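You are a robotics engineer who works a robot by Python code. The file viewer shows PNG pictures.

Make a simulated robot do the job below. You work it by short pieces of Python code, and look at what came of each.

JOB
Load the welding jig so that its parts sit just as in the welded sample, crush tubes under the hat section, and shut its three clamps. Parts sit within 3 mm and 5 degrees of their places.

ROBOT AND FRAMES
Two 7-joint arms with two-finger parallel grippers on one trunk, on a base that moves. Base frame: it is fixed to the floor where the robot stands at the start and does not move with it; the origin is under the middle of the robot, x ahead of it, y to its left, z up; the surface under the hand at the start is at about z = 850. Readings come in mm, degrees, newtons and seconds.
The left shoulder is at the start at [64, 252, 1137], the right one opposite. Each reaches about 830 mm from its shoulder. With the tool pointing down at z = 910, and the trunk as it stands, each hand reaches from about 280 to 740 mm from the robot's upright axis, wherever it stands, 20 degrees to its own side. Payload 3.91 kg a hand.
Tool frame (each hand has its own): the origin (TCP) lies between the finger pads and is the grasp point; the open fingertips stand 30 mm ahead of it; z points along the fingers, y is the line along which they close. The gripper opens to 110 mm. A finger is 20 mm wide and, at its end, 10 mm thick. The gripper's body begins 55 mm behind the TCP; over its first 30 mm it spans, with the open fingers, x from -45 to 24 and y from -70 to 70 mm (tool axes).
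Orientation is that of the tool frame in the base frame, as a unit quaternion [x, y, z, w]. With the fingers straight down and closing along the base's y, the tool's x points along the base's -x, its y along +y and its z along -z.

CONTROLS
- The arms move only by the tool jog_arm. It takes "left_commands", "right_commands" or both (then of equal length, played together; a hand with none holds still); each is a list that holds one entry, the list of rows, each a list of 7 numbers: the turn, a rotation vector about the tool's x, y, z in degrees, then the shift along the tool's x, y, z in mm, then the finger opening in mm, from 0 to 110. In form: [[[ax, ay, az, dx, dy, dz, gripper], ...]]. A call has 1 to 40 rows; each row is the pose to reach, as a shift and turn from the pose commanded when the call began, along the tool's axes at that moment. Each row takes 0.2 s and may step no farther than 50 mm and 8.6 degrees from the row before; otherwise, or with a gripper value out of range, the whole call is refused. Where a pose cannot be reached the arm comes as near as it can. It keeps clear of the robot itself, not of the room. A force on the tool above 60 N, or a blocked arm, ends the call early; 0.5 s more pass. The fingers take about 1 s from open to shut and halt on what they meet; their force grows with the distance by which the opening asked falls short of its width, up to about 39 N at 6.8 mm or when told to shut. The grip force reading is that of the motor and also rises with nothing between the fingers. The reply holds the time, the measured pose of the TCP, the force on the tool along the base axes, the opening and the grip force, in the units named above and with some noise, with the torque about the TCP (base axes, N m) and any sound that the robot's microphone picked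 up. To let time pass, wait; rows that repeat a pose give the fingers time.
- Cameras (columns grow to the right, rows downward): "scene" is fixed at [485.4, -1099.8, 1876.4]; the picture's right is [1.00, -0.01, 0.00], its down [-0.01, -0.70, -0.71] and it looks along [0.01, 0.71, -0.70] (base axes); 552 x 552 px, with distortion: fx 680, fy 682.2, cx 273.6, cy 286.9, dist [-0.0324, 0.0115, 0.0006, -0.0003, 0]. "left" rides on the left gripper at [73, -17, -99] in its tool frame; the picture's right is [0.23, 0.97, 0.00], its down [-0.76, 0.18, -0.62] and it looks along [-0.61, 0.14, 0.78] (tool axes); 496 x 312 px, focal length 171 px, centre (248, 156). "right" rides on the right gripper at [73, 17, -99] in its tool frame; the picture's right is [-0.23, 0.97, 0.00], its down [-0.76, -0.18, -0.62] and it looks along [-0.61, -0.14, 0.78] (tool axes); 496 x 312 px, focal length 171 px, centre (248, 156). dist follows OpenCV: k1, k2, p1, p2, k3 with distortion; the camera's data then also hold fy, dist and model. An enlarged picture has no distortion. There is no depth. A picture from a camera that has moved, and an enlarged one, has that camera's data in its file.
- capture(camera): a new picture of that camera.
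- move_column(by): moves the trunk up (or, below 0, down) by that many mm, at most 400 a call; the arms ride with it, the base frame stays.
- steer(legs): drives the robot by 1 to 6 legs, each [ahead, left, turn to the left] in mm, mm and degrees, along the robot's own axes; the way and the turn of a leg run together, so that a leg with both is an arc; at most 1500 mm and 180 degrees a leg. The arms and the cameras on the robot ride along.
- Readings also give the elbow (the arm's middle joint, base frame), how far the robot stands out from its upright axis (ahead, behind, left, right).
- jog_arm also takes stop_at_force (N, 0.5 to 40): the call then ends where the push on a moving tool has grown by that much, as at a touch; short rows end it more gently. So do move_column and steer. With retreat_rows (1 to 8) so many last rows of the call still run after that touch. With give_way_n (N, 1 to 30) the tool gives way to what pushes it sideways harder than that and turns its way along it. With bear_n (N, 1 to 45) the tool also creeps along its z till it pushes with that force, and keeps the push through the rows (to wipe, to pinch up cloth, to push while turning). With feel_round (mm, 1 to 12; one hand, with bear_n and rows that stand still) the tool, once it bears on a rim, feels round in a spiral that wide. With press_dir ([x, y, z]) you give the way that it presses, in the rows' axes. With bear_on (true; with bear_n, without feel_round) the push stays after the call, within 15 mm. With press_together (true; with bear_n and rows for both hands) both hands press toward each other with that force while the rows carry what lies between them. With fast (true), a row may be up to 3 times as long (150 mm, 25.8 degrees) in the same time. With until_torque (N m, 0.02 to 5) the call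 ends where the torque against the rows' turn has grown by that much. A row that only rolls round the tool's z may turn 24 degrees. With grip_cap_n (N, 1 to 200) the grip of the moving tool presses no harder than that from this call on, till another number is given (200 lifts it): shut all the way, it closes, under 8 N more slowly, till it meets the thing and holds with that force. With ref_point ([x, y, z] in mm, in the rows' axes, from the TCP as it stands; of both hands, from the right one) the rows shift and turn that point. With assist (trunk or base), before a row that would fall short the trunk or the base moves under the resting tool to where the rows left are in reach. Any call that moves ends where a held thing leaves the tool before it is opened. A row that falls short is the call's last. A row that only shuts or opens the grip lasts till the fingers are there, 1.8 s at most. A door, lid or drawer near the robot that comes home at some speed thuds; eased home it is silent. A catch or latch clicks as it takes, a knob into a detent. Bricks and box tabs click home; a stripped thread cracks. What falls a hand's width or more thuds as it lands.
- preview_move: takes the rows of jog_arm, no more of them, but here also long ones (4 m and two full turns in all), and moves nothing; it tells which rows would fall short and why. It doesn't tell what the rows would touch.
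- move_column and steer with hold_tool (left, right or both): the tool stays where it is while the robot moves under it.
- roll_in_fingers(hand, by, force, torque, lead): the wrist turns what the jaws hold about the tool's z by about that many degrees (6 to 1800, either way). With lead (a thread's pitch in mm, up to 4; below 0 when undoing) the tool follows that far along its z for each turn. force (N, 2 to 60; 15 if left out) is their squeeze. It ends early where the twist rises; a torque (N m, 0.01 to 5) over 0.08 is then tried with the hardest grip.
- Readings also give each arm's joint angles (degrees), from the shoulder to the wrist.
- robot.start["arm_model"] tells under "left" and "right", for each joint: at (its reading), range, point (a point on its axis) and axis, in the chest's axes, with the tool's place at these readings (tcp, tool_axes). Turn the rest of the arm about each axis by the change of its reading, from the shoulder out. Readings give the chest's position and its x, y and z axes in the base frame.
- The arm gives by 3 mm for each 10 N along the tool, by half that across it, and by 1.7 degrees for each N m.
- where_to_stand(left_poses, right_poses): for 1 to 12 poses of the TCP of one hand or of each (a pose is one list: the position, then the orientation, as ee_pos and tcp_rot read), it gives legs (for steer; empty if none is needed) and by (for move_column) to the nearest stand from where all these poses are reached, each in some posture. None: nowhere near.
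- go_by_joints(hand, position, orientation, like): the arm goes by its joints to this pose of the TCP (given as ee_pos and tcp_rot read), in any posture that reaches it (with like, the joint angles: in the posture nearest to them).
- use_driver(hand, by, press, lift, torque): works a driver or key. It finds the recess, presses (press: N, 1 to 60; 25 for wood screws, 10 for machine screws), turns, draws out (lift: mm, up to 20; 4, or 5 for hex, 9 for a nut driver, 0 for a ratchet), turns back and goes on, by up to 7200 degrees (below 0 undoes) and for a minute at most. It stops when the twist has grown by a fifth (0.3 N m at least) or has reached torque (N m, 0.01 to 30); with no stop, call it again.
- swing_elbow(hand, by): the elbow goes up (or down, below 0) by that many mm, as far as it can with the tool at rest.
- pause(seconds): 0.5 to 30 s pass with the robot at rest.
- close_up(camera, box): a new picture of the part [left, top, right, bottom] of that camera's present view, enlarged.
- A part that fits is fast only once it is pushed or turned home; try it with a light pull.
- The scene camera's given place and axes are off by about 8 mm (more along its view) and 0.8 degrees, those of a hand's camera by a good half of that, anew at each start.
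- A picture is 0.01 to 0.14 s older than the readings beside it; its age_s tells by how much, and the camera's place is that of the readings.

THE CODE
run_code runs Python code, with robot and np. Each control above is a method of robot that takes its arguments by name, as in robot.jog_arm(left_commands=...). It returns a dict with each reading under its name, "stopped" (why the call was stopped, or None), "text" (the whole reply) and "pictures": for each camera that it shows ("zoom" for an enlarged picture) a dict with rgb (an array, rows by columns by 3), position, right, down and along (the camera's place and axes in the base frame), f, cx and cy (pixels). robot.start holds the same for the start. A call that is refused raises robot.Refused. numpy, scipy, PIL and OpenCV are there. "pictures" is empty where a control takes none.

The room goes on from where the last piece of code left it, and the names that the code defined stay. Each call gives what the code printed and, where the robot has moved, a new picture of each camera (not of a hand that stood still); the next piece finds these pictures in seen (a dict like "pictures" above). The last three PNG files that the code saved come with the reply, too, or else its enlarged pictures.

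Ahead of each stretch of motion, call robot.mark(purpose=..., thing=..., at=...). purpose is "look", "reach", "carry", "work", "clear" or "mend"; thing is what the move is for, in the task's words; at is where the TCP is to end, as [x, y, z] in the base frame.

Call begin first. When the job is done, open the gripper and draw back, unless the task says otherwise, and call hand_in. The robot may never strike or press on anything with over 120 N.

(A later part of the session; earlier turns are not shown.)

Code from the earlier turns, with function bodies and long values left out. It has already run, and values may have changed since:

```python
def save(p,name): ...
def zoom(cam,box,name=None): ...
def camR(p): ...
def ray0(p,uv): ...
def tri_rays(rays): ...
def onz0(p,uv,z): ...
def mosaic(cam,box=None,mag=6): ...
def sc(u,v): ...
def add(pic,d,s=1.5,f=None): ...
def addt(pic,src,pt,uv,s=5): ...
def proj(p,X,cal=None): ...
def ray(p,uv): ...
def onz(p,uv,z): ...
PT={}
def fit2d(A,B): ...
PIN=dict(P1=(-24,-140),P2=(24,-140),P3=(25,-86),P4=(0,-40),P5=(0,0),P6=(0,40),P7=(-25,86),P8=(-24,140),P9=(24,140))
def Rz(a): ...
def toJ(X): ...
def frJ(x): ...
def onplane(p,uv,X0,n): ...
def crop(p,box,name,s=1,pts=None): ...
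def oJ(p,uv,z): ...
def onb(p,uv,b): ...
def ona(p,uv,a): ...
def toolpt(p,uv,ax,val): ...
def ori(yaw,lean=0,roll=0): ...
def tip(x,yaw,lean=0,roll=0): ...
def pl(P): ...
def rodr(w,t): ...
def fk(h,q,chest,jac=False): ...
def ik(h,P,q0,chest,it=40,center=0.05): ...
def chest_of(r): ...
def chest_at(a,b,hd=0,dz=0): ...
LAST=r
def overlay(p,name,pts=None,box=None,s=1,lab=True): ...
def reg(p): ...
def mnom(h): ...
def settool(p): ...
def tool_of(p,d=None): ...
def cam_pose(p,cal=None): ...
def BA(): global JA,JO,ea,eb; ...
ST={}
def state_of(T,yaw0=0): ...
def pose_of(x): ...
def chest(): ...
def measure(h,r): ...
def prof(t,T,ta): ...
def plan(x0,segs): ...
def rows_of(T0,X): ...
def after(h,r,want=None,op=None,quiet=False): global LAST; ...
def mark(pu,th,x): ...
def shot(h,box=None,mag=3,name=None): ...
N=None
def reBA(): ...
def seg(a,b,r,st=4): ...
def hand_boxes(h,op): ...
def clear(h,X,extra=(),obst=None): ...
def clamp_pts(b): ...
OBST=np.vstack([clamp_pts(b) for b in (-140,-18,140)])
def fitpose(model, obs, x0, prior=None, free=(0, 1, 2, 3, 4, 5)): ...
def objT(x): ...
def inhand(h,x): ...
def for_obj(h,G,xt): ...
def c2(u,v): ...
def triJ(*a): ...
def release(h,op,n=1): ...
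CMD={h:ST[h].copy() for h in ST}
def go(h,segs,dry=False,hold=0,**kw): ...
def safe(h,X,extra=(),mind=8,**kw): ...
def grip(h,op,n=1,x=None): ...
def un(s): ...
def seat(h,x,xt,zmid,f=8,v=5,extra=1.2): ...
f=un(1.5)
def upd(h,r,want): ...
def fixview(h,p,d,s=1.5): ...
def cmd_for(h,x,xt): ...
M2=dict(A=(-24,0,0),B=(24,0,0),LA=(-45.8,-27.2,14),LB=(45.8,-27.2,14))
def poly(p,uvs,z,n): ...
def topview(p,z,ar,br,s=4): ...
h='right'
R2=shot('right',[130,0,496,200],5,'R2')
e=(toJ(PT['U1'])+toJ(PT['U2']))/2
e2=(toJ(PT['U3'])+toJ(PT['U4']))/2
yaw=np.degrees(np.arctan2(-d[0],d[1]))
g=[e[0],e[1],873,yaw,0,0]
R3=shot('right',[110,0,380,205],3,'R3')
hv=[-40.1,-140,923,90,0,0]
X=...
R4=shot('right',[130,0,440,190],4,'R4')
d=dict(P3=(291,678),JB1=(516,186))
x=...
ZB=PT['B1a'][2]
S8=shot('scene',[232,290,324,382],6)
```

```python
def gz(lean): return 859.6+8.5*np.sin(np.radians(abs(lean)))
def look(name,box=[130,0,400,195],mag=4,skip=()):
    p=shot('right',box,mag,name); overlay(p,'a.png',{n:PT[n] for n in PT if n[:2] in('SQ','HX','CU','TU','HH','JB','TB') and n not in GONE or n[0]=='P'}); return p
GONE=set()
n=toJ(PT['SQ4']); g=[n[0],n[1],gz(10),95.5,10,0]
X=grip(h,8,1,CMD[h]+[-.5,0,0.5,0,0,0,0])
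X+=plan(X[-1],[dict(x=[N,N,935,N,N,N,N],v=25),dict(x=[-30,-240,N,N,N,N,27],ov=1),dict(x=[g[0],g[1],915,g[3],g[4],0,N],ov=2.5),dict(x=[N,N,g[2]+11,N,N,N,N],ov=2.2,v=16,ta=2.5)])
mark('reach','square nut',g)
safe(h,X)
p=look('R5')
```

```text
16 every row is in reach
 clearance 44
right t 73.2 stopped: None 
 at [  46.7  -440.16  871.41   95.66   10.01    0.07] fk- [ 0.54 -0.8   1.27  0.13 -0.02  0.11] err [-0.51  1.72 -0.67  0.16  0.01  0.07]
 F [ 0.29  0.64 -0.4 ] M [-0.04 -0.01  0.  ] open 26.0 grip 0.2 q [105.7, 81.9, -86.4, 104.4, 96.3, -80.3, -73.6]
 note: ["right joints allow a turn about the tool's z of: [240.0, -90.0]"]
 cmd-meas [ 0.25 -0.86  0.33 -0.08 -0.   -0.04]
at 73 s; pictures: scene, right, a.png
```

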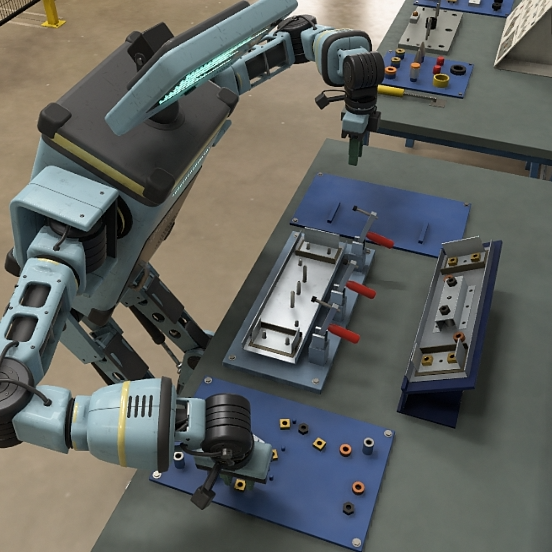

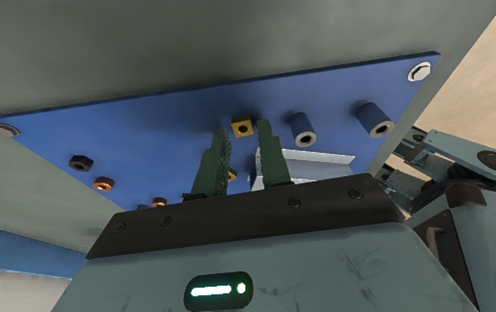

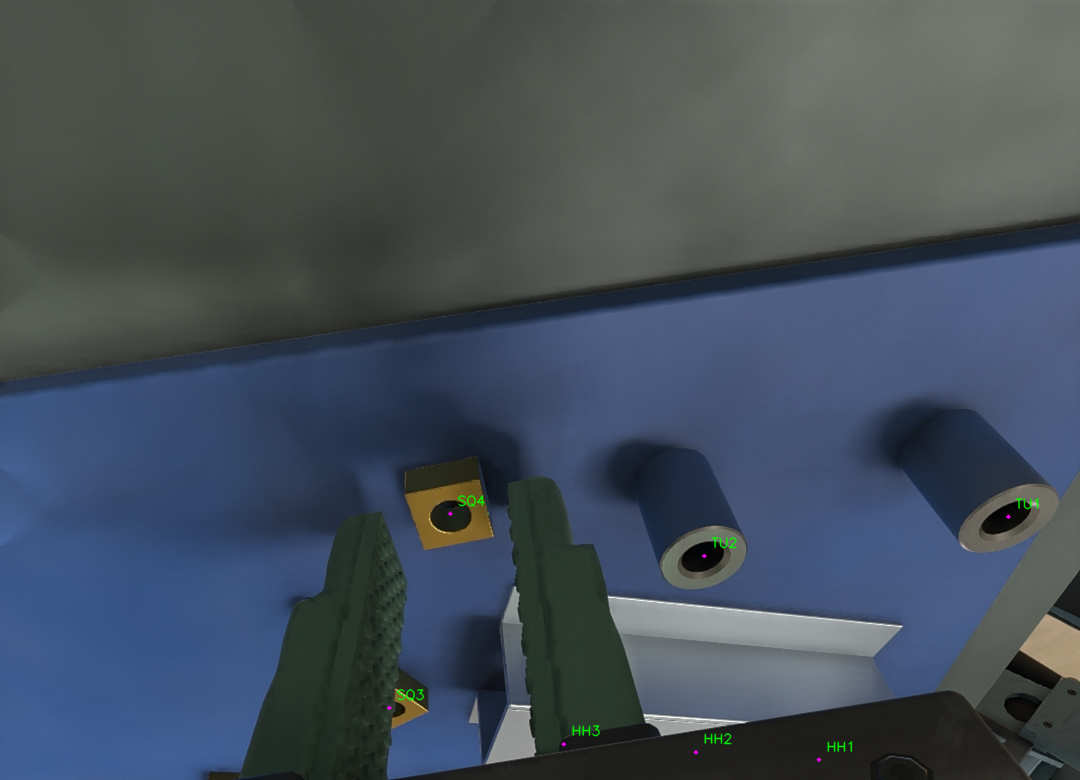

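```python
d=dict(SQ4=(450.5,516),TU2=(703.5,557.5),TU1=(1007,518)); add('R5',d,1.2); fixview(h,p,d)
print(poly(p,[(406,494),(481,480),(493,537),(424,550)],866.3,4))
def pick_carry(g,hv,thing,op,zc=948,amid=-35,bmid=-230,extra=(),zl=None):
    X=plan(CMD[h],[dict(x=list(g)+[op],v=8,n=2)]); X+=grip(h,0,2,g)
    bm=min(bmid,hv[1]-70)
    fr=np.hypot(g[0]-amid,g[1]-bm); fr=min(1,1.15*fr/(fr+abs(hv[1]-bm)))
    segs=[dict(x=[N,N,zc,N,N,N,N],v=28),dict(x=[amid,bm,N,g[3]+fr*(hv[3]-g[3]),N,N,N],ov=2.5 if zl is None else zl)]
    if hv[0]>0: segs+=[dict(x=[-5,hv[1],N,hv[3],hv[4],N,N],ov=2.5),dict(x=[hv[0],N,N,N,N,N,N],ov=2,v=15),dict(x=list(hv)+[N],ov=3,v=9,ta=2.5)]
    else: segs+=[dict(x=[hv[0],hv[1],N,hv[3],hv[4],N,N],ov=2.5),dict(x=list(hv)+[N],ov=2,v=9,ta=2.5)]
    X+=plan(X[-1],segs)
    mark('carry',thing,hv); return safe(h,X,extra)
pick_carry(g,[-24,140,920,90,10,0],'square nut',27); GONE.add('SQ4')
p=look('R6'); S8=shot('scene',[265,185,357,277],6); overlay(S8,'b.png',{n:PT[n] for n in PIN},s=1.5)
```

```text
view [-0.17 -0.38 -0.15 -0.    0.01 -0.  ] [-0.35 -0.67  0.07 -0.02  0.19  0.15]
(array([  47.02, -441.42,  866.3 ]), np.float64(3.667758796889963), np.float64(16.74179453164134))
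29 every row is in reach
 clearance 30
right t 79.9 stopped: None 
 at [-23.39 140.88 919.86  90.18   9.98  -0.1 ] fk- [-0.18 -1.1  -1.61  0.13 -0.12 -0.07] err [ 0.61  0.88 -0.14  0.18 -0.02 -0.1 ]
 F [ 1.33 -0.14 -0.5 ] M [-0.01  0.03 -0.01] open 15.7 grip 39.0 q [114.3, -1.6, -88.6, 99.1, 86.2, -82.1, 11.3]
 note: ["right joints allow a turn about the tool's z of: [160.0, -180.0]"]
 cmd-meas [-0.3  -0.44  0.07 -0.09  0.01  0.05]
at 80 s; pictures: scene, right, a.png, b.png
```

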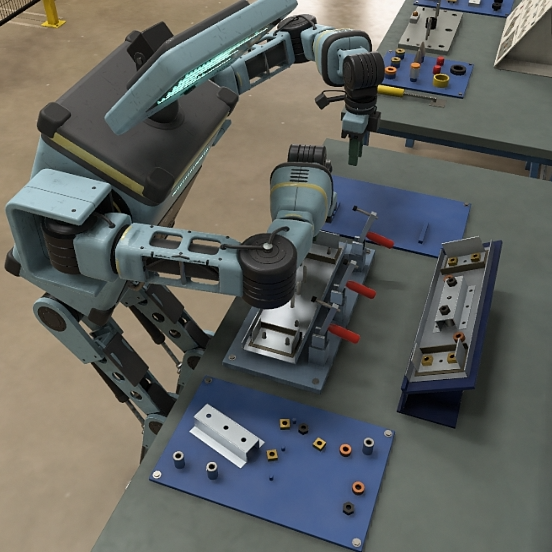

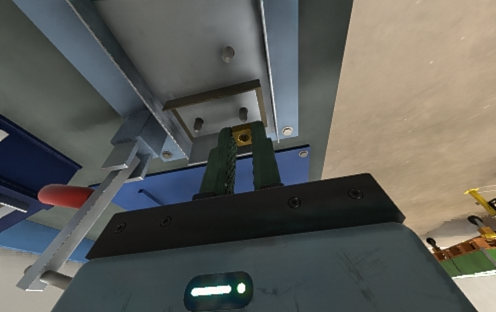

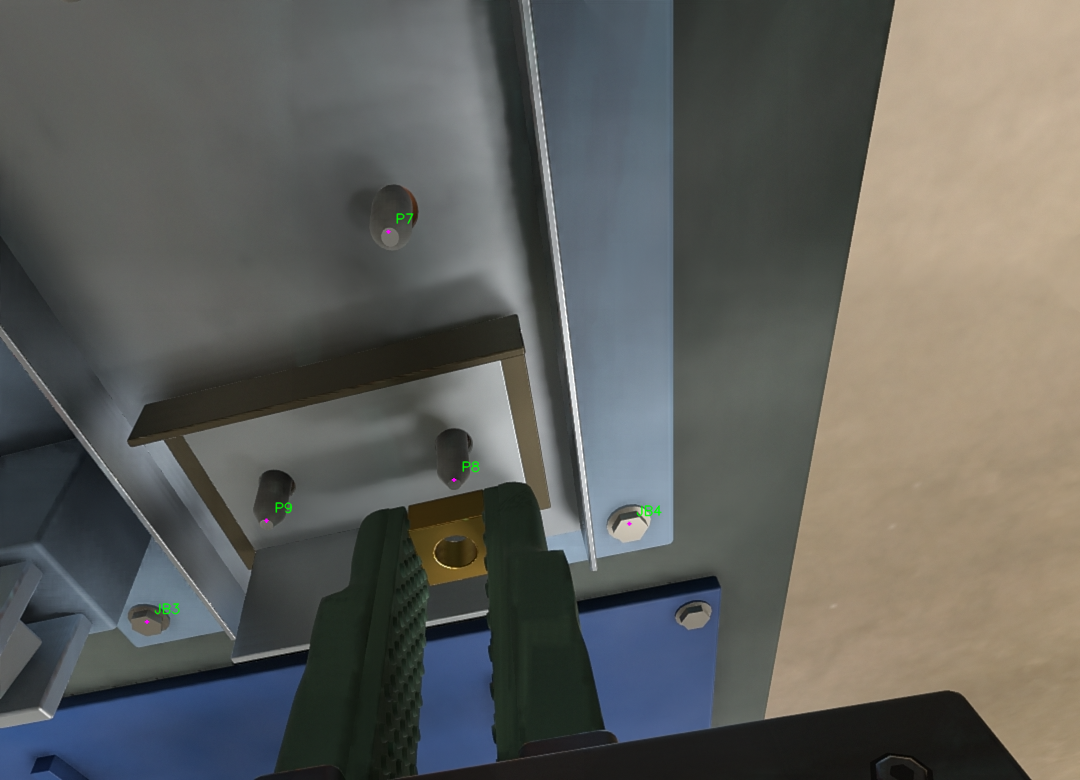

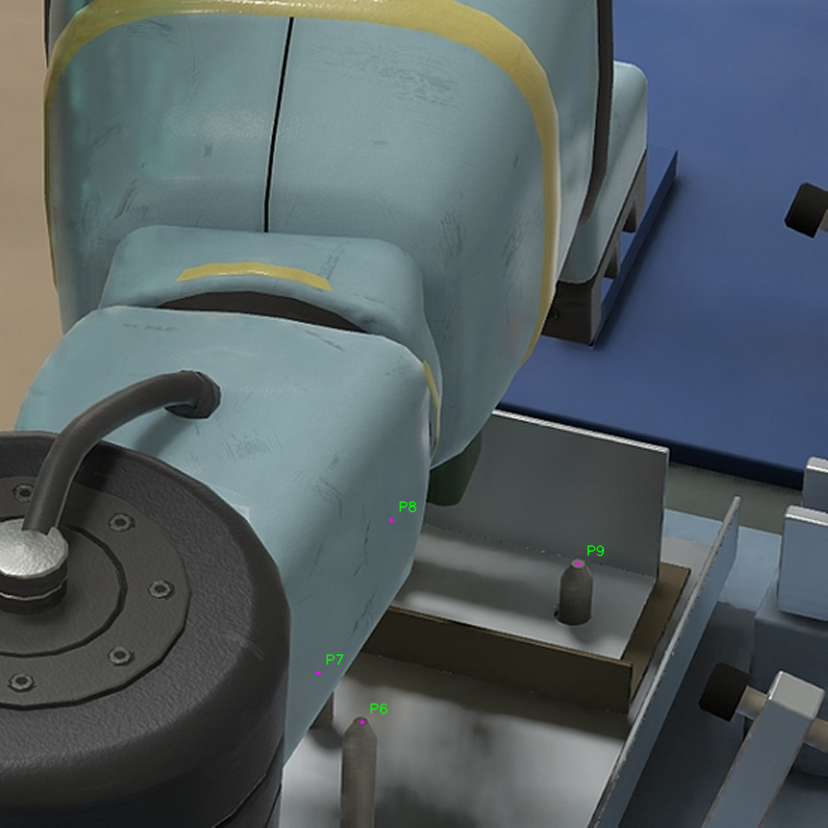

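```python
d=dict(P8=(454.5,483.5),P9=(266,523.5),P7=(390,237),JB4=(629,526)); add('R6',d,1.2); fixview(h,p,d)
def put(p,uv,dz,pin,ztop,H,thing,f=8,extra=0.2,yaw=None):
    n=oJ(p,uv,ST[h][2]+dz); P=toJ(PT[pin]); print(' part',n,'pin',P,'off tip',n-ST[h][:3])
    x=np.r_[n,0,0,0 if yaw is None else ST[h][3]-yaw]
    mark('carry',thing,cmd_for(h,x,[P[0],P[1],ztop,0,0,0]))
    return seat(h,x,[P[0],P[1],ztop,0,0,0],P[2]+H+5,f=f,extra=extra)
put(p,(455.5,551),866.3-g[2],'P8',ZB+6+9,9,'square nut',yaw=90)
p=shot('right',[200,90,290,170],6); overlay(p,'a.png',{n:PT[n] for n in PIN},s=2)
```

```text
view [-0.27 -0.69 -0.43 -0.01  0.    0.01] [-0.18 -0.37  0.67 -0.08 -0.61 -0.49  0.11 -0.09]
 part [-23.47 140.7  924.66] pin [-24.16 140.12 901.26] off tip [-0.06  0.56  5.22]
 to [-24.1  139.56 888.73  90.     9.97  -0.1 ]
right t 82.1 stopped: None 
 at [-23.23 139.03 889.44  89.79  10.05   0.01] fk- [ 0.08 -0.6  -0.24  0.02 -0.12 -0.02] err [ 0.88 -0.53  0.71 -0.21  0.08  0.1 ]
 F [-0.32 -0.01  0.  ] M [ 0.    0.02 -0.01] open 15.7 grip 39.0 q [111.6, -1.3, -91.1, 99.2, 82.9, -80.1, 11.8]
 note: ["right joints allow a turn about the tool's z of: [160.0, -180.0]"]
 cmd-meas [-0.44  0.26 -0.35  0.1  -0.04 -0.05]
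at 82 s; pictures: scene, right, a.png
```

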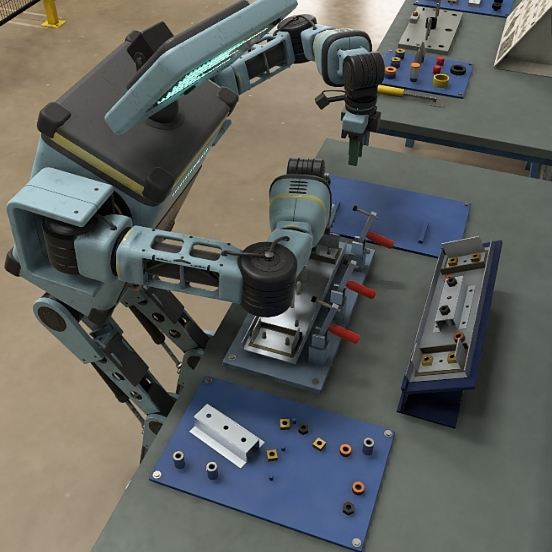

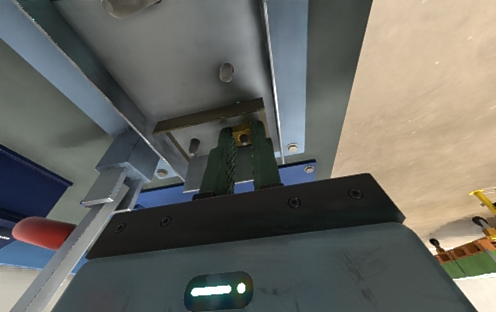

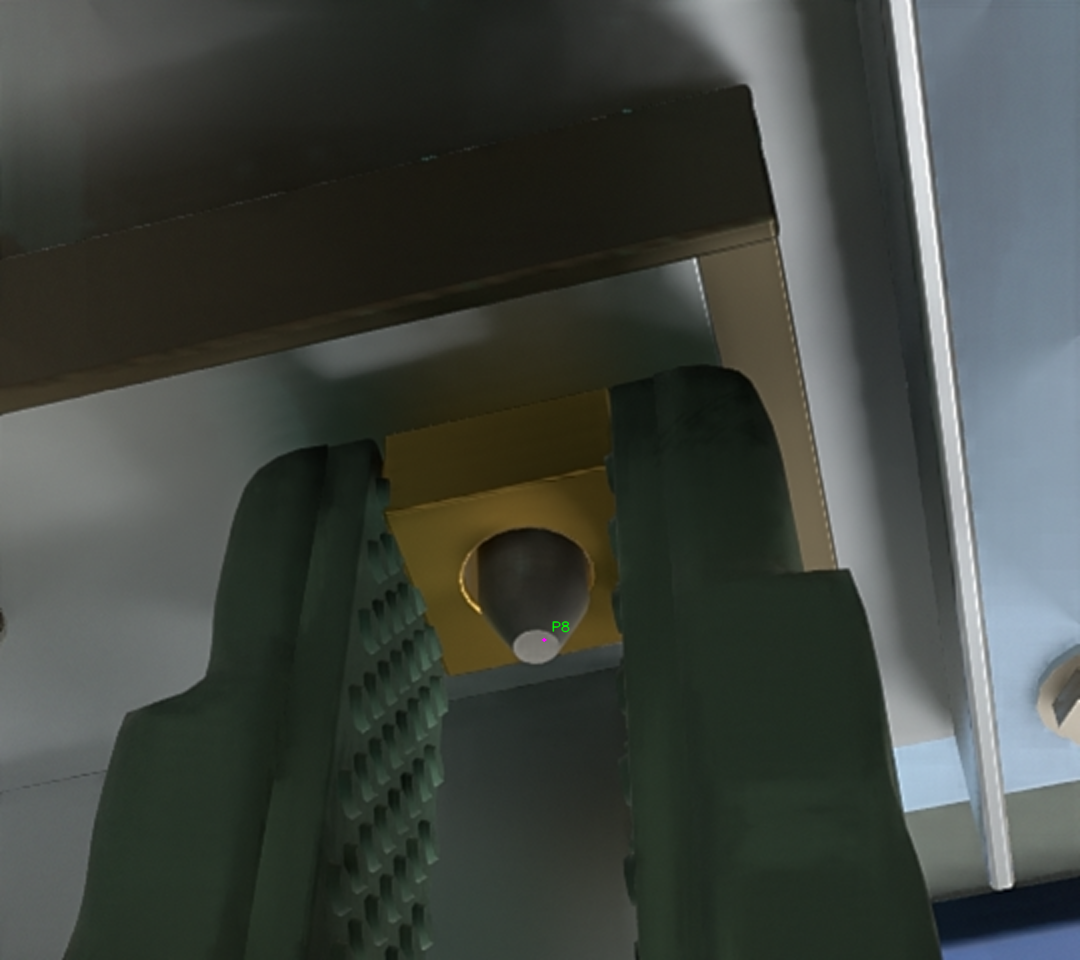

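```python
def let_go_reach(op_rel,g,op,thing,zc=948,amid=-35,bmid=-230,above=11,dz=-0.4,zt=912):
    c=CMD[h]; X=grip(h,op_rel,1,c+[0,0,dz,0,0,0,0])
    bm=min(bmid,c[1]-70); fr=abs(c[1]-bm); fr=0.8*fr/(fr+np.hypot(g[0]-amid,g[1]-bm))
    segs=[dict(x=[N,N,zc,N,N,N,N],v=25)]
    if c[0]>0: segs+=[dict(x=[-10,N,N,N,N,N,N],ov=2,v=20)]
    segs+=[dict(x=[amid,bm,N,c[3]+fr*(g[3]-c[3]),N,N,op],ov=2 if c[0]>0 else 1.5),dict(x=[g[0],g[1],zt,g[3],g[4],0,N],ov=2.5),dict(x=[N,N,g[2]+above,N,N,N,N],ov=2.2,v=16,ta=2.5)]
    X+=plan(X[-1],segs)
    for x in X[4:]: x[6]=op
    mark('reach',thing,g); return safe(h,X)
n=toJ(PT['SQ2']); g=[n[0],n[1],gz(18),72.7,18,0]
let_go_reach(24,g,27.5,'square nut')
p=look('R7'); S8=shot('scene',[275,200,367,292],6); overlay(S8,'b.png',{},s=1.5)
```

```text
23 every row is in reach
 clearance 29
right t 87.4 stopped: None 
 at [ 147.17 -320.97  872.75   72.73   17.9    -0.1 ] fk- [-0.02 -1.3   0.09 -0.16 -0.1  -0.05] err [ 0.39  0.3  -0.48  0.03 -0.1  -0.1 ]
 F [-0.69 -0.15  0.  ] M [0.   0.   0.01] open 27.6 grip 0.1 q [103.9, 63.3, -82.7, 96.0, 95.7, -73.0, -41.3]
 note: ["right joints allow a turn about the tool's z of: [210.0, -130.0]"]
 cmd-meas [-0.2  -0.15  0.24 -0.01  0.05  0.05]
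at 87 s; pictures: scene, right, a.png, b.png
```

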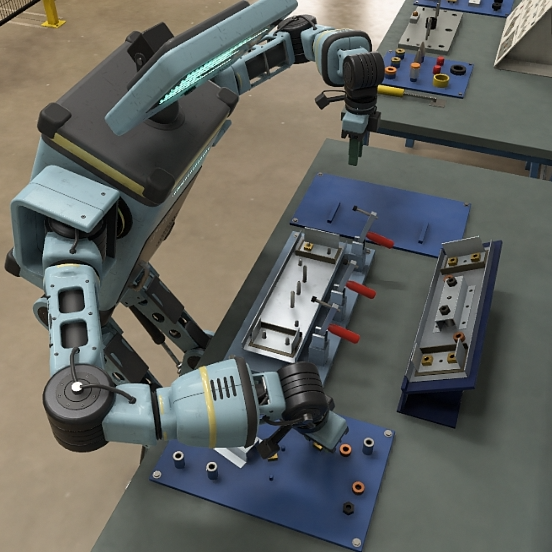

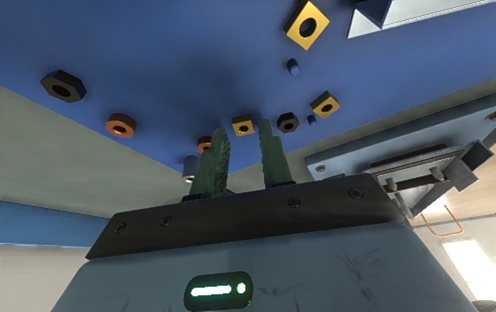

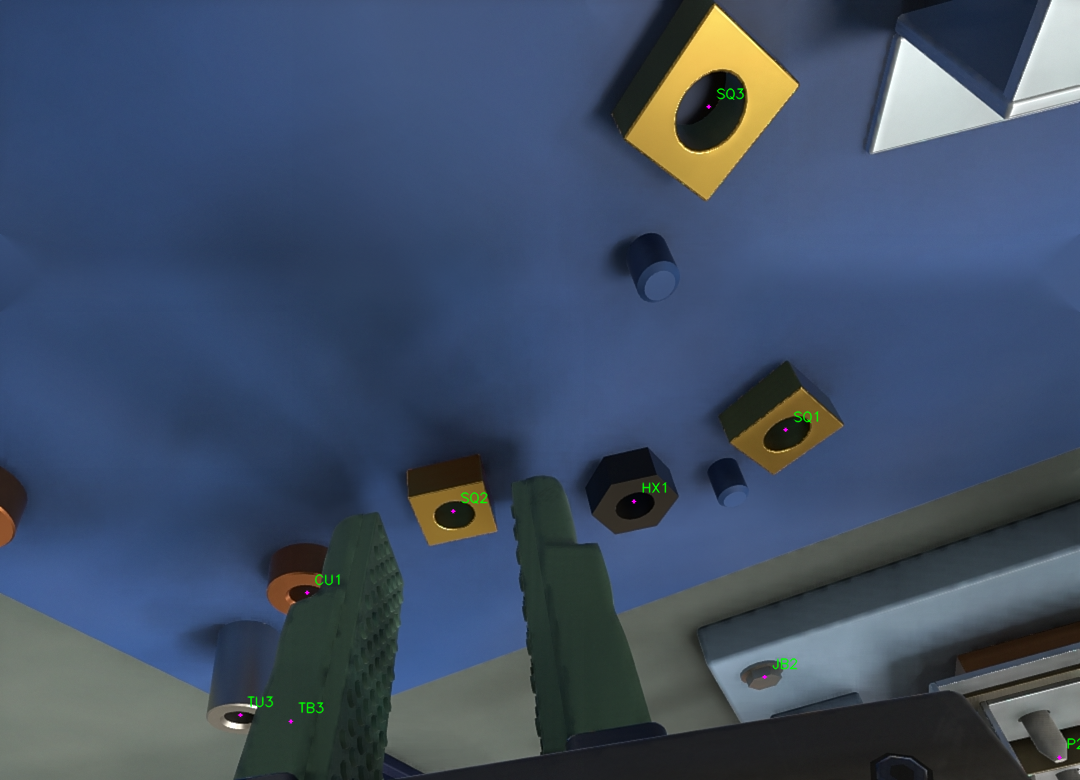

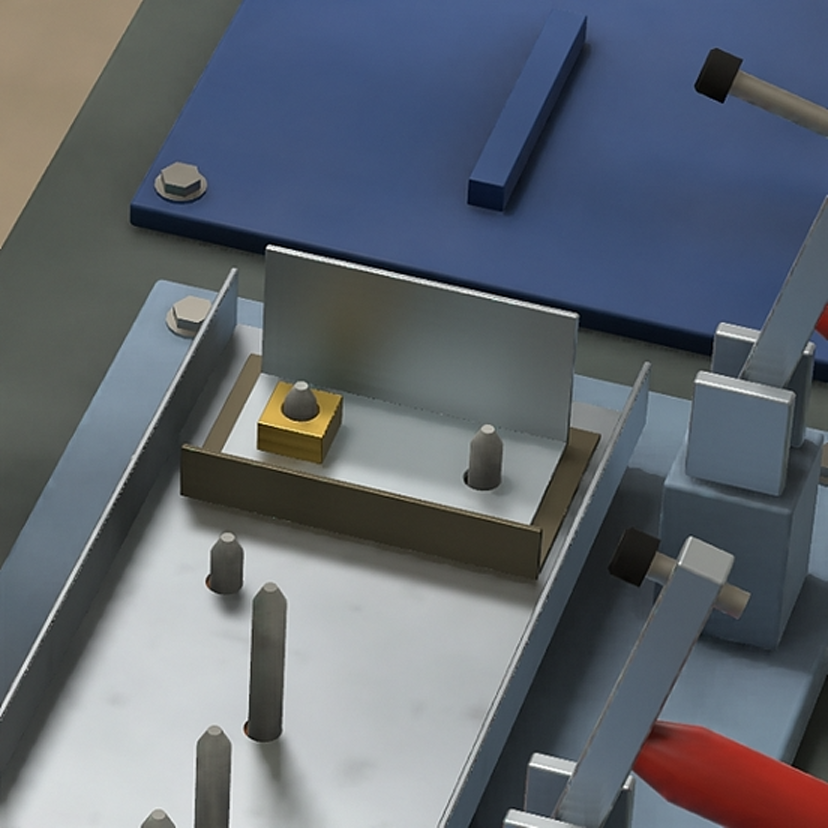

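```python
d=dict(SQ3=(711,111),SQ1=(787,433.5),SQ2=(454.5,514.5),HX1=(635.5,505),TU3=(240,717)); add('R7',d,1.2); fixview(h,p,d)
print(poly(p,[(409,499),(485,483),(497,531),(430,545)],866.3,4),poly(p,[(714,4),(799,85),(707,200),(624,137)],866.3,4),poly(p,[(803,388),(844,424),(775,474),(730,443)],866.3,4))
sv=ST[h].copy()
for ln in (18,22,25,28):
    out=[]
    for z in (948,935,920,910,900,890):
        x=np.array([24,141.5,z,90,ln,0,24.]); ST[h]=x; out+=clear(h,[x])
    print(ln,out)
ST[h]=sv
```

```text
view [-0.09 -0.39 -0.71 -0.01 -0.01  0.01] [-0.08  0.12 -0.09 -0.5  -0.29 -0.34 -0.36 -0.53  0.56  0.19]
(array([ 146.81, -320.63,  866.3 ]), np.float64(-17.297403747393872), np.float64(16.484173495396835)) (array([  77.05, -369.76,  866.3 ]), np.float64(29.21151259959231), np.float64(16.58196494833435)) (array([  76.4 , -302.37,  866.3 ]), np.float64(23.50116786794328), np.float64(16.509320102336453))
18 [5, -6, -3, 0, 3, 5]
22 [7, 0, 4, 7, 11, 8]
25 [9, 4, 9, 13, 17, 13]
28 [12, 9, 13, 18, 19, 17]
at 87 s; pictures: none, as the robot has not moved
```

```python
g=[n[0]+1.5*np.cos(np.radians(72.7)),n[1]+0.4+1.5*np.sin(np.radians(72.7)),gz(25)-0.3,72.7,25,0]
hv=[24,141.5,918,90,25,0]
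X=plan(CMD[h],[dict(x=list(g)+[27.5],v=6,w=4,n=2)]); X+=grip(h,0,2,g)
X+=plan(X[-1],[dict(x=[N,N,950,N,N,N,N],v=28),dict(x=[-30,-215,N,82,N,N,N],ov=2.5),dict(x=[-15,139,N,90,N,N,N],ov=2.5),dict(x=[N,N,922,N,N,N,N],ov=2.5,v=16),dict(x=hv+[N],ov=1.5,v=12,ta=2.5)])
mark('carry','square nut',hv); print(clear(h,X)); safe(h,X); GONE.add('SQ2')
p=look('R8'); S8=shot('scene',[275,185,367,277],6); overlay(S8,'b.png',{n:PT[n] for n in PIN},s=1.5)
```

```text
[150, 151, 150, 150, 152, 156, 156, 156, 156, 154, 139, 119, 102, 94, 93, 72, 42, 35, 35, 42, 53, 52, 49, 27, 26, 21, 14, 11, 10, 9]
30 every row is in reach
 clearance 9
right t 94.3 stopped: None 
 at [ 23.84 141.68 918.69  89.85  25.08  -0.07] fk- [ 0.2   0.21  0.19 -0.02  0.07 -0.  ] err [-0.16  0.18  0.69 -0.15  0.08 -0.07]
 F [-0.5  -0.08  0.2 ] M [0.02 0.02 0.  ] open 16.2 grip 39.0 q [110.0, 7.8, -86.7, 100.3, 82.6, -68.4, 3.4]
 note: ["right joints allow a turn about the tool's z of: [170.0, -170.0]"]
 cmd-meas [ 0.08 -0.09 -0.34  0.08 -0.04  0.03]
at 94 s; pictures: scene, right, a.png, b.png
```

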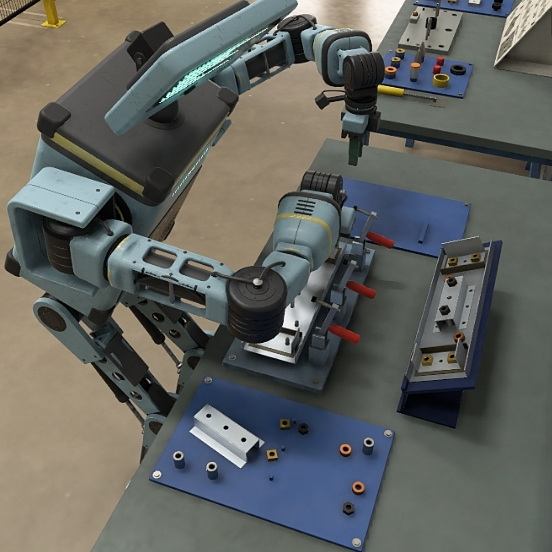

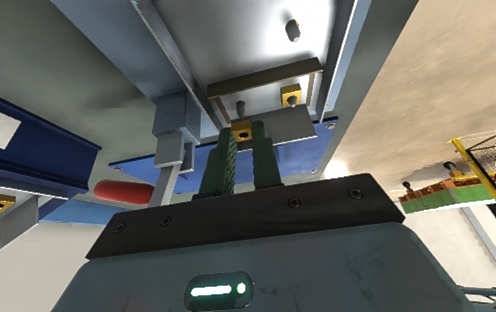

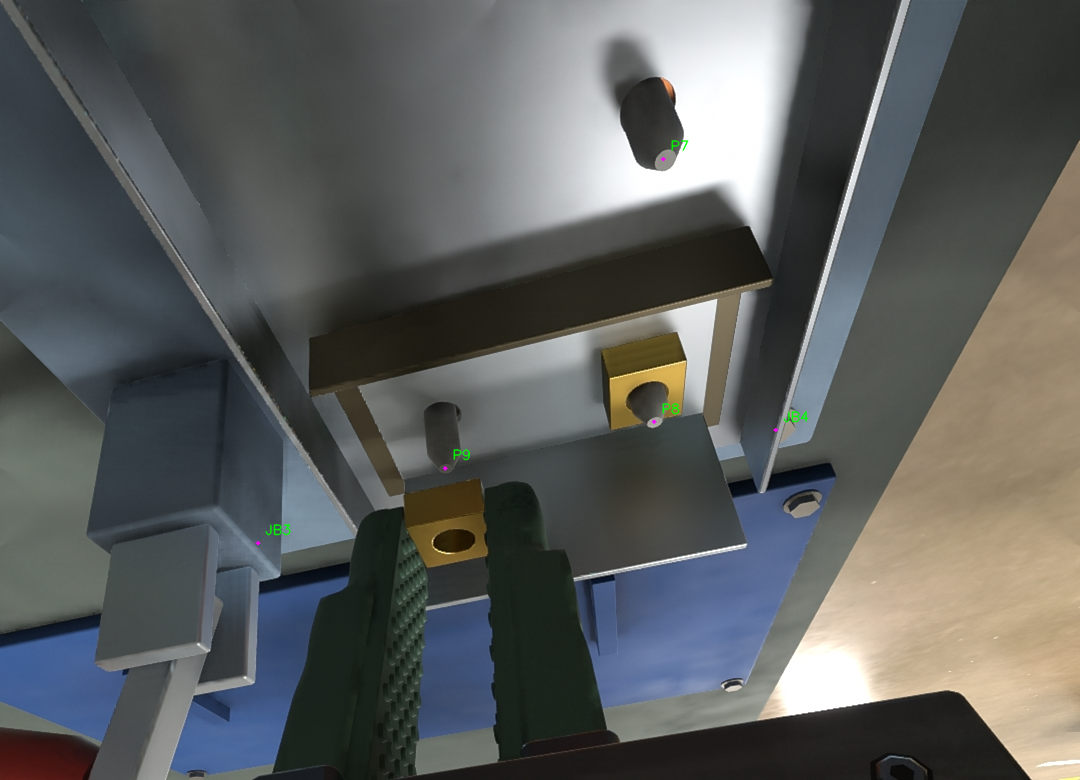

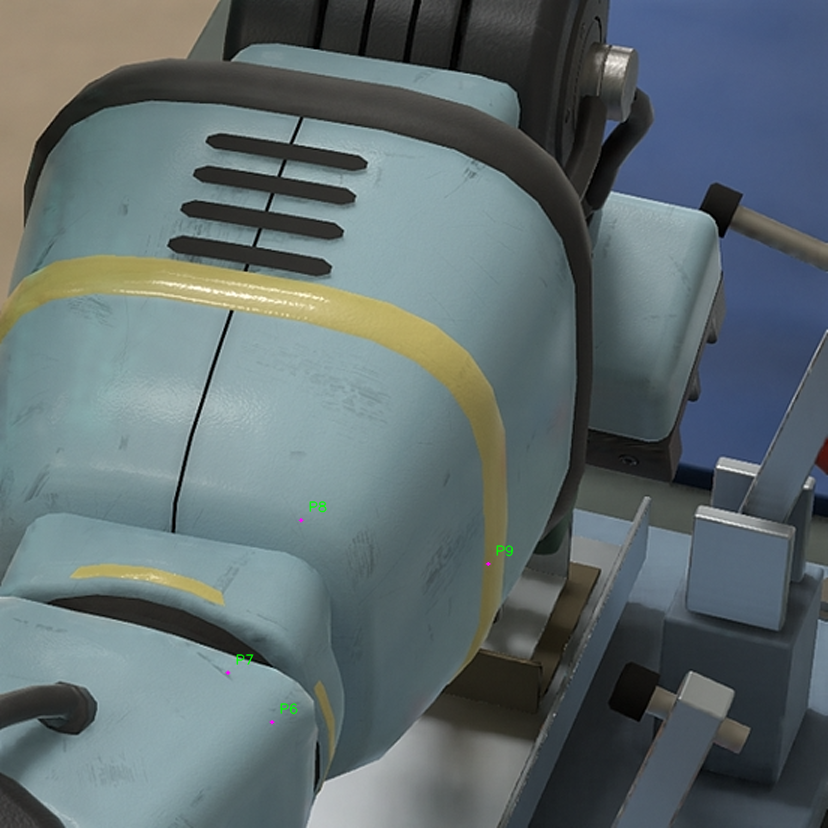

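```python
def armclear(h,xs,obst=None):
    ob=OBST if obst is None else obst
    q=np.array(LAST[h+'_joint angles']);out=[]
    for x in xs:
        q,_,_=ik(h,pose_of(np.array(x[:6],float)),q,chest(),8,0.0); Pp=toJ(fk(h,q,chest(),True)[3])
        pts=np.linspace(Pp[3],Pp[5],20); out.append(round(float((np.linalg.norm(pts[:,None]-ob[None,:,:3],axis=2)-ob[:,3]).min())))
    print(' forearm axis distance',out,'elbow',Pp[3].round(0),'wrist',Pp[5].round(0)); return min(out)
d=dict(P8=(654,422.5),P9=(445.5,468.5),P7=(665,160.5)); add('R8',d,1.2); fixview(h,p,d)
assert armclear(h,[ST[h],[24,141.5,890,90,25,0]])>75
put(p,(453.5,541),866.3-g[2],'P9',ZB+6+9,9,'square nut',yaw=90)
p=shot('right',[200,80,310,170],6); overlay(p,'a.png',{n:PT[n] for n in PIN},s=1.5)
```

```text
view [ 0.1  -0.22 -0.18 -0.   -0.01  0.01] [ 0.36 -0.19  0.15  0.21 -0.56 -0.2 ]
 forearm axis distance [95, 80] elbow [   8. -260. 1087.] wrist [  24.   49. 1089.]
 part [ 23.92 139.37 921.91] pin [ 23.94 140.15 901.26] off tip [-0.09 -2.14  3.41]
 to [ 24.02 142.29 890.55  90.    25.08  -0.06]
right t 96.3 stopped: None 
 at [ 23.72 142.41 892.86  89.9   25.05  -0.02] fk- [ 0.04 -0.16 -1.54 -0.14 -0.04 -0.06] err [-0.31  0.12  2.32 -0.1  -0.03  0.04]
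 F [ 0.56 -0.65  0.1 ] M [-0.02 -0.04 -0.01] open 16.2 grip 39.3 q [107.4, 7.7, -88.6, 99.7, 79.8, -66.7, 3.1]
 note: ["right joints allow a turn about the tool's z of: [190.0, -170.0]"]
 cmd-meas [ 0.15 -0.06 -1.16  0.05  0.01 -0.02]
at 96 s; pictures: scene, right, a.png
```

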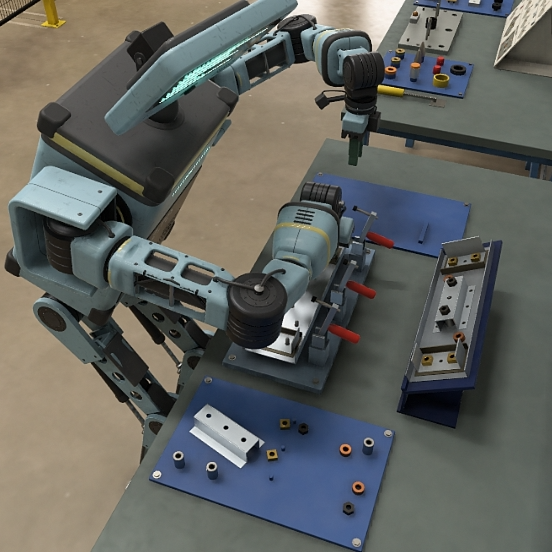

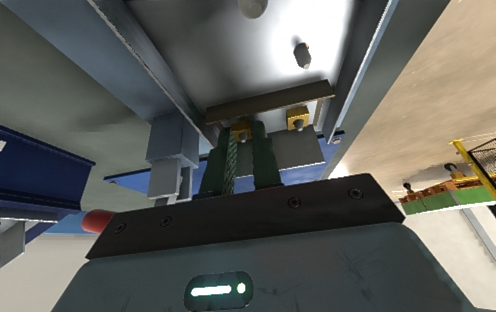

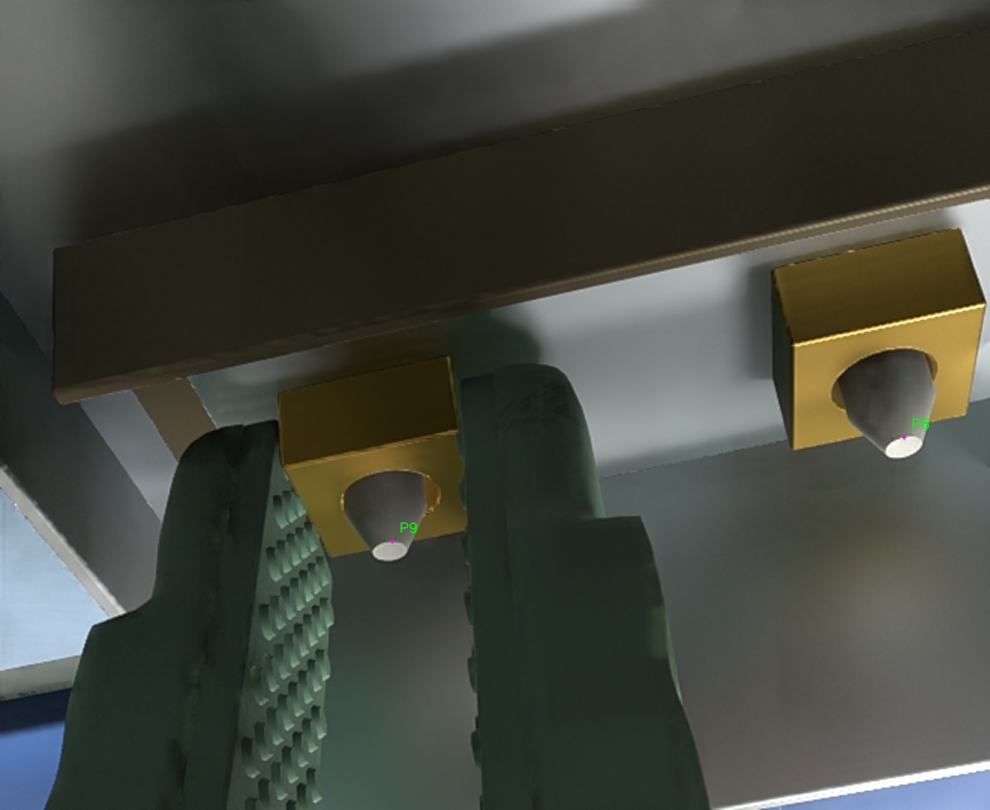

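```python
n=toJ(PT['SQ3']); g=[n[0],n[1],gz(0),29.3,0,0]
X=grip(h,16,1,CMD[h]+[0,0,-1,0,0,0,0]); X[0][6]=0; X+=grip(h,24,1,X[0])
X+=plan(X[-1],[dict(x=[N,137,918,N,N,N,N],v=14),dict(x=[-20,120,928,N,N,N,N],ov=1,v=22),dict(x=[N,N,950,N,N,N,N],ov=2.2,v=22),dict(x=[-30,-230,N,52,5,N,27],ov=1.2),dict(x=[g[0],g[1],912,g[3],g[4],0,N],ov=2.5),dict(x=[N,N,g[2]+11,N,N,N,N],ov=2,v=16,ta=2.5)])
for x in X[5:]: x[6]=27.5
print(clear(h,X)); assert armclear(h,X)>75
mark('reach','square nut',g); safe(h,X)
p=look('R9'); S8=shot('scene',[275,200,367,292],6); overlay(S8,'b.png',{},s=1.5)
```

```text
[13, 13, 14, 16, 14, 15, 21, 33, 47, 63, 61, 60, 53, 42, 39, 50, 68, 86, 96, 111, 129, 147, 158, 154, 153, 152]
 forearm axis distance [80, 80, 82, 88, 94, 100, 111, 124, 130, 140, 152, 163, 172, 177, 182, 190, 200, 203, 206, 217, 233, 244, 241, 235, 232, 232] elbow [-173. -548. 1124.] wrist [  77. -370. 1091.]
26 every row is in reach
 clearance 13
right t 101.6 stopped: None 
 at [  78.19 -369.46  870.77   29.52    0.11    0.02] fk- [ 0.92 -0.2   0.06  0.03  0.05  0.07] err [1.26 0.31 0.17 0.22 0.11 0.02]
 F [ 0.99  0.79 -0.7 ] M [ 0.02 -0.02  0.01] open 26.9 grip 0.1 q [112.0, 69.2, -92.8, 109.1, 86.0, -83.7, 11.5]
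 note: ["right joints allow a turn about the tool's z of: [160.0, -180.0]"]
 cmd-meas [-0.63 -0.16 -0.09 -0.11 -0.05 -0.01]
at 102 s; pictures: scene, right, a.png, b.png
```

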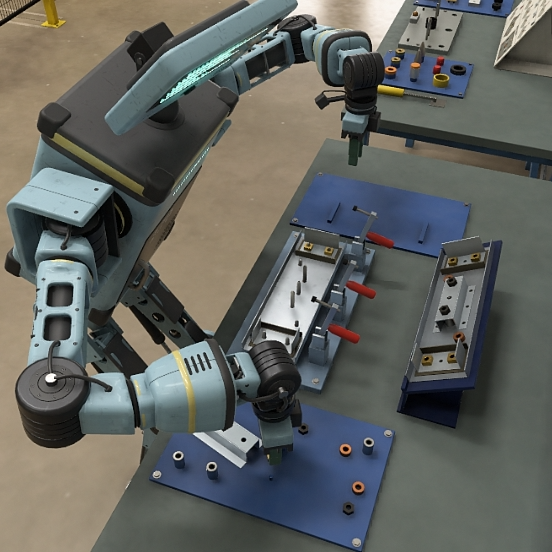

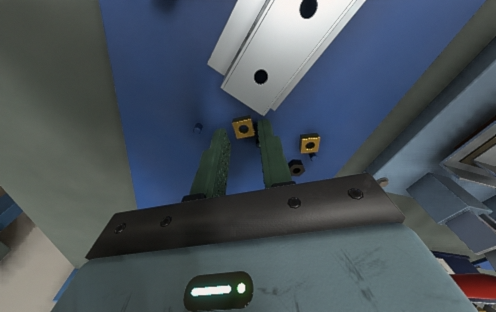

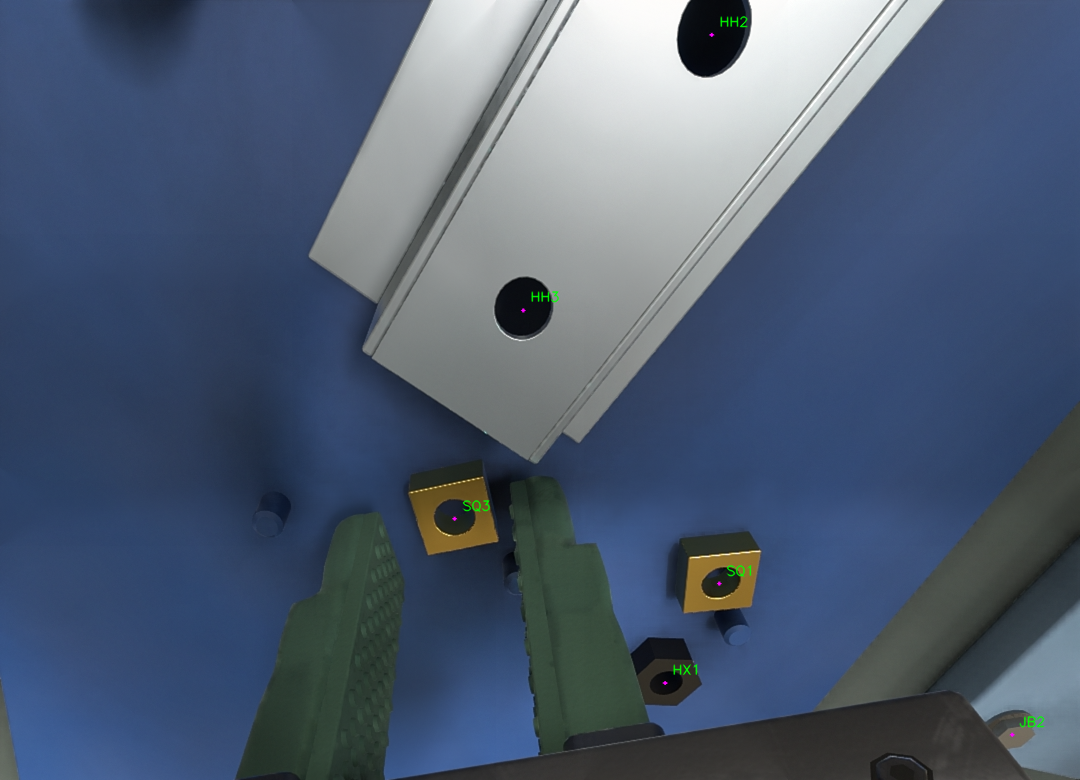

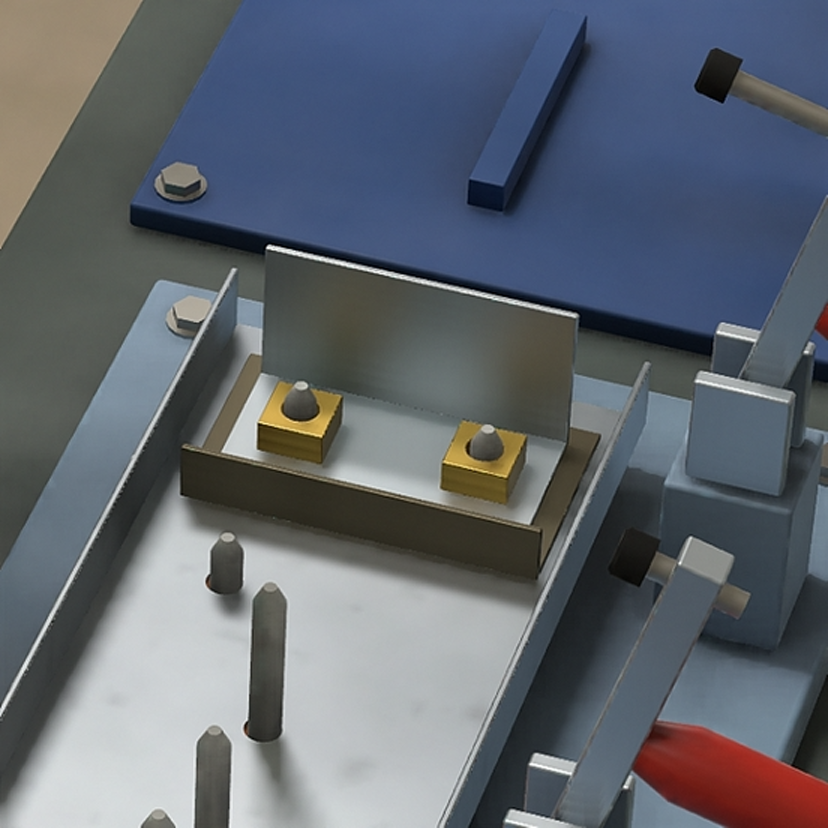

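```python
d=dict(SQ3=(454.5,517),SQ1=(720.5,582.5),HX1=(666,682.5),HH3=(523.5,308.5),HH2=(714.5,33)); add('R9',d,1.2); fixview(h,p,d)
pick_carry(g,[-24,-140,922,0,0,0],'square nut',27.5,zc=938,amid=-15,bmid=-230,zl=2); GONE.add('SQ3')
p=look('R10')
```

```text
view [ 0.16 -0.24 -0.07 -0.   -0.    0.01] [ 0.43  0.45 -0.33  0.09 -0.27 -0.2   0.59  0.26 -0.6  -0.35]
20 every row is in reach
 clearance 41
right t 106.5 stopped: None 
 at [ -23.46 -140.48  921.64    0.01    0.02   -0.15] fk- [ 0.9   0.55  0.03  0.07  0.05 -0.03] err [ 0.54 -0.48 -0.36  0.01  0.02 -0.15]
 F [-0.44  0.05  0.2 ] M [-0.01  0.01 -0.03] open 16.2 grip 38.7 q [117.0, 42.5, -89.9, 131.6, 90.4, -89.9, 89.9]
 note: ["right joints allow a turn about the tool's z of: [80.0, -260.0]"]
 cmd-meas [-0.27  0.24  0.18 -0.01 -0.01  0.08]
at 107 s; pictures: scene, right, a.png
```

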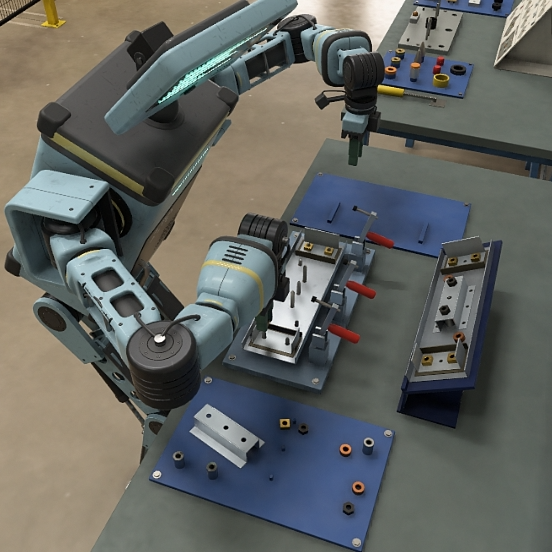

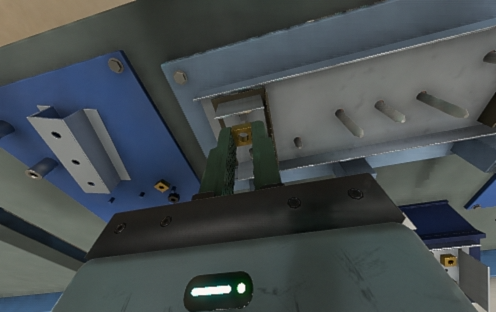

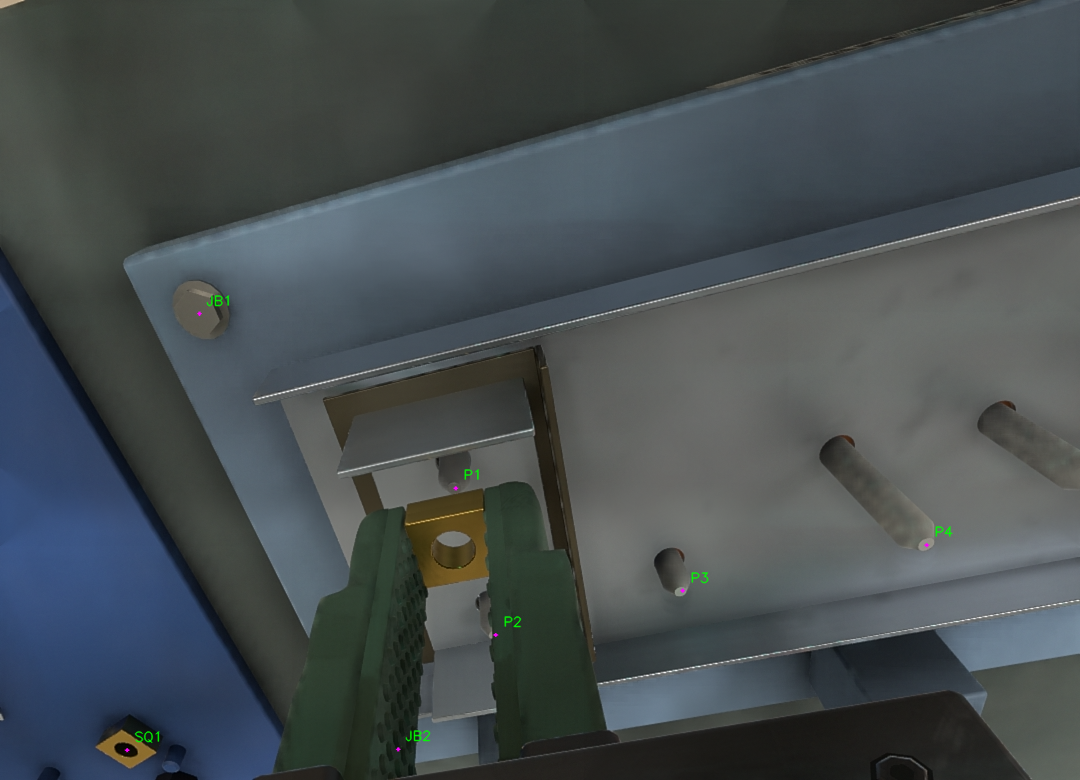

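```python
d=dict(P1=(453.5,487.5),P3=(681,591.5),P4=(925,544),SQ1=(126,749.5)); add('R10',d,1.2); fixview(h,p,d)
put(p,(453,549.5),866.3-g[2],'P1',ZB+6+9,9,'square nut',yaw=0,extra=0.6)
p=shot('right',[200,90,283,170],6); overlay(p,'a.png',{n:PT[n] for n in PIN},s=1.5)
```

```text
view [ 0.17  0.24 -0.01  0.    0.    0.  ] [ 0.4   0.19  0.1  -0.92 -0.02  0.46 -0.06  0.15]
 part [ -23.45 -140.31  928.34] pin [ -24.06 -140.09  901.26] off tip [-0.07 -0.12  6.7 ]
 to [ -23.99 -139.97  886.85    0.      0.02   -0.15]
right t 108.7 stopped: None 
 at [ -23.61 -139.88  886.     -0.01    0.08   -0.04] fk- [-0.05  0.15  0.    0.06 -0.12  0.09] err [ 0.38  0.1  -0.86 -0.01  0.06  0.11]
 F [ 0.27 -1.29  4.6 ] M [ 0.02 -0.02  0.03] open 16.2 grip 39.2 q [112.9, 42.2, -92.8, 131.3, 84.5, -87.9, 90.1]
 note: ["right joints allow a turn about the tool's z of: [80.0, -260.0]"]
 cmd-meas [-0.38 -0.1   0.86  0.01 -0.06 -0.11]
at 109 s; pictures: scene, right, a.png
```

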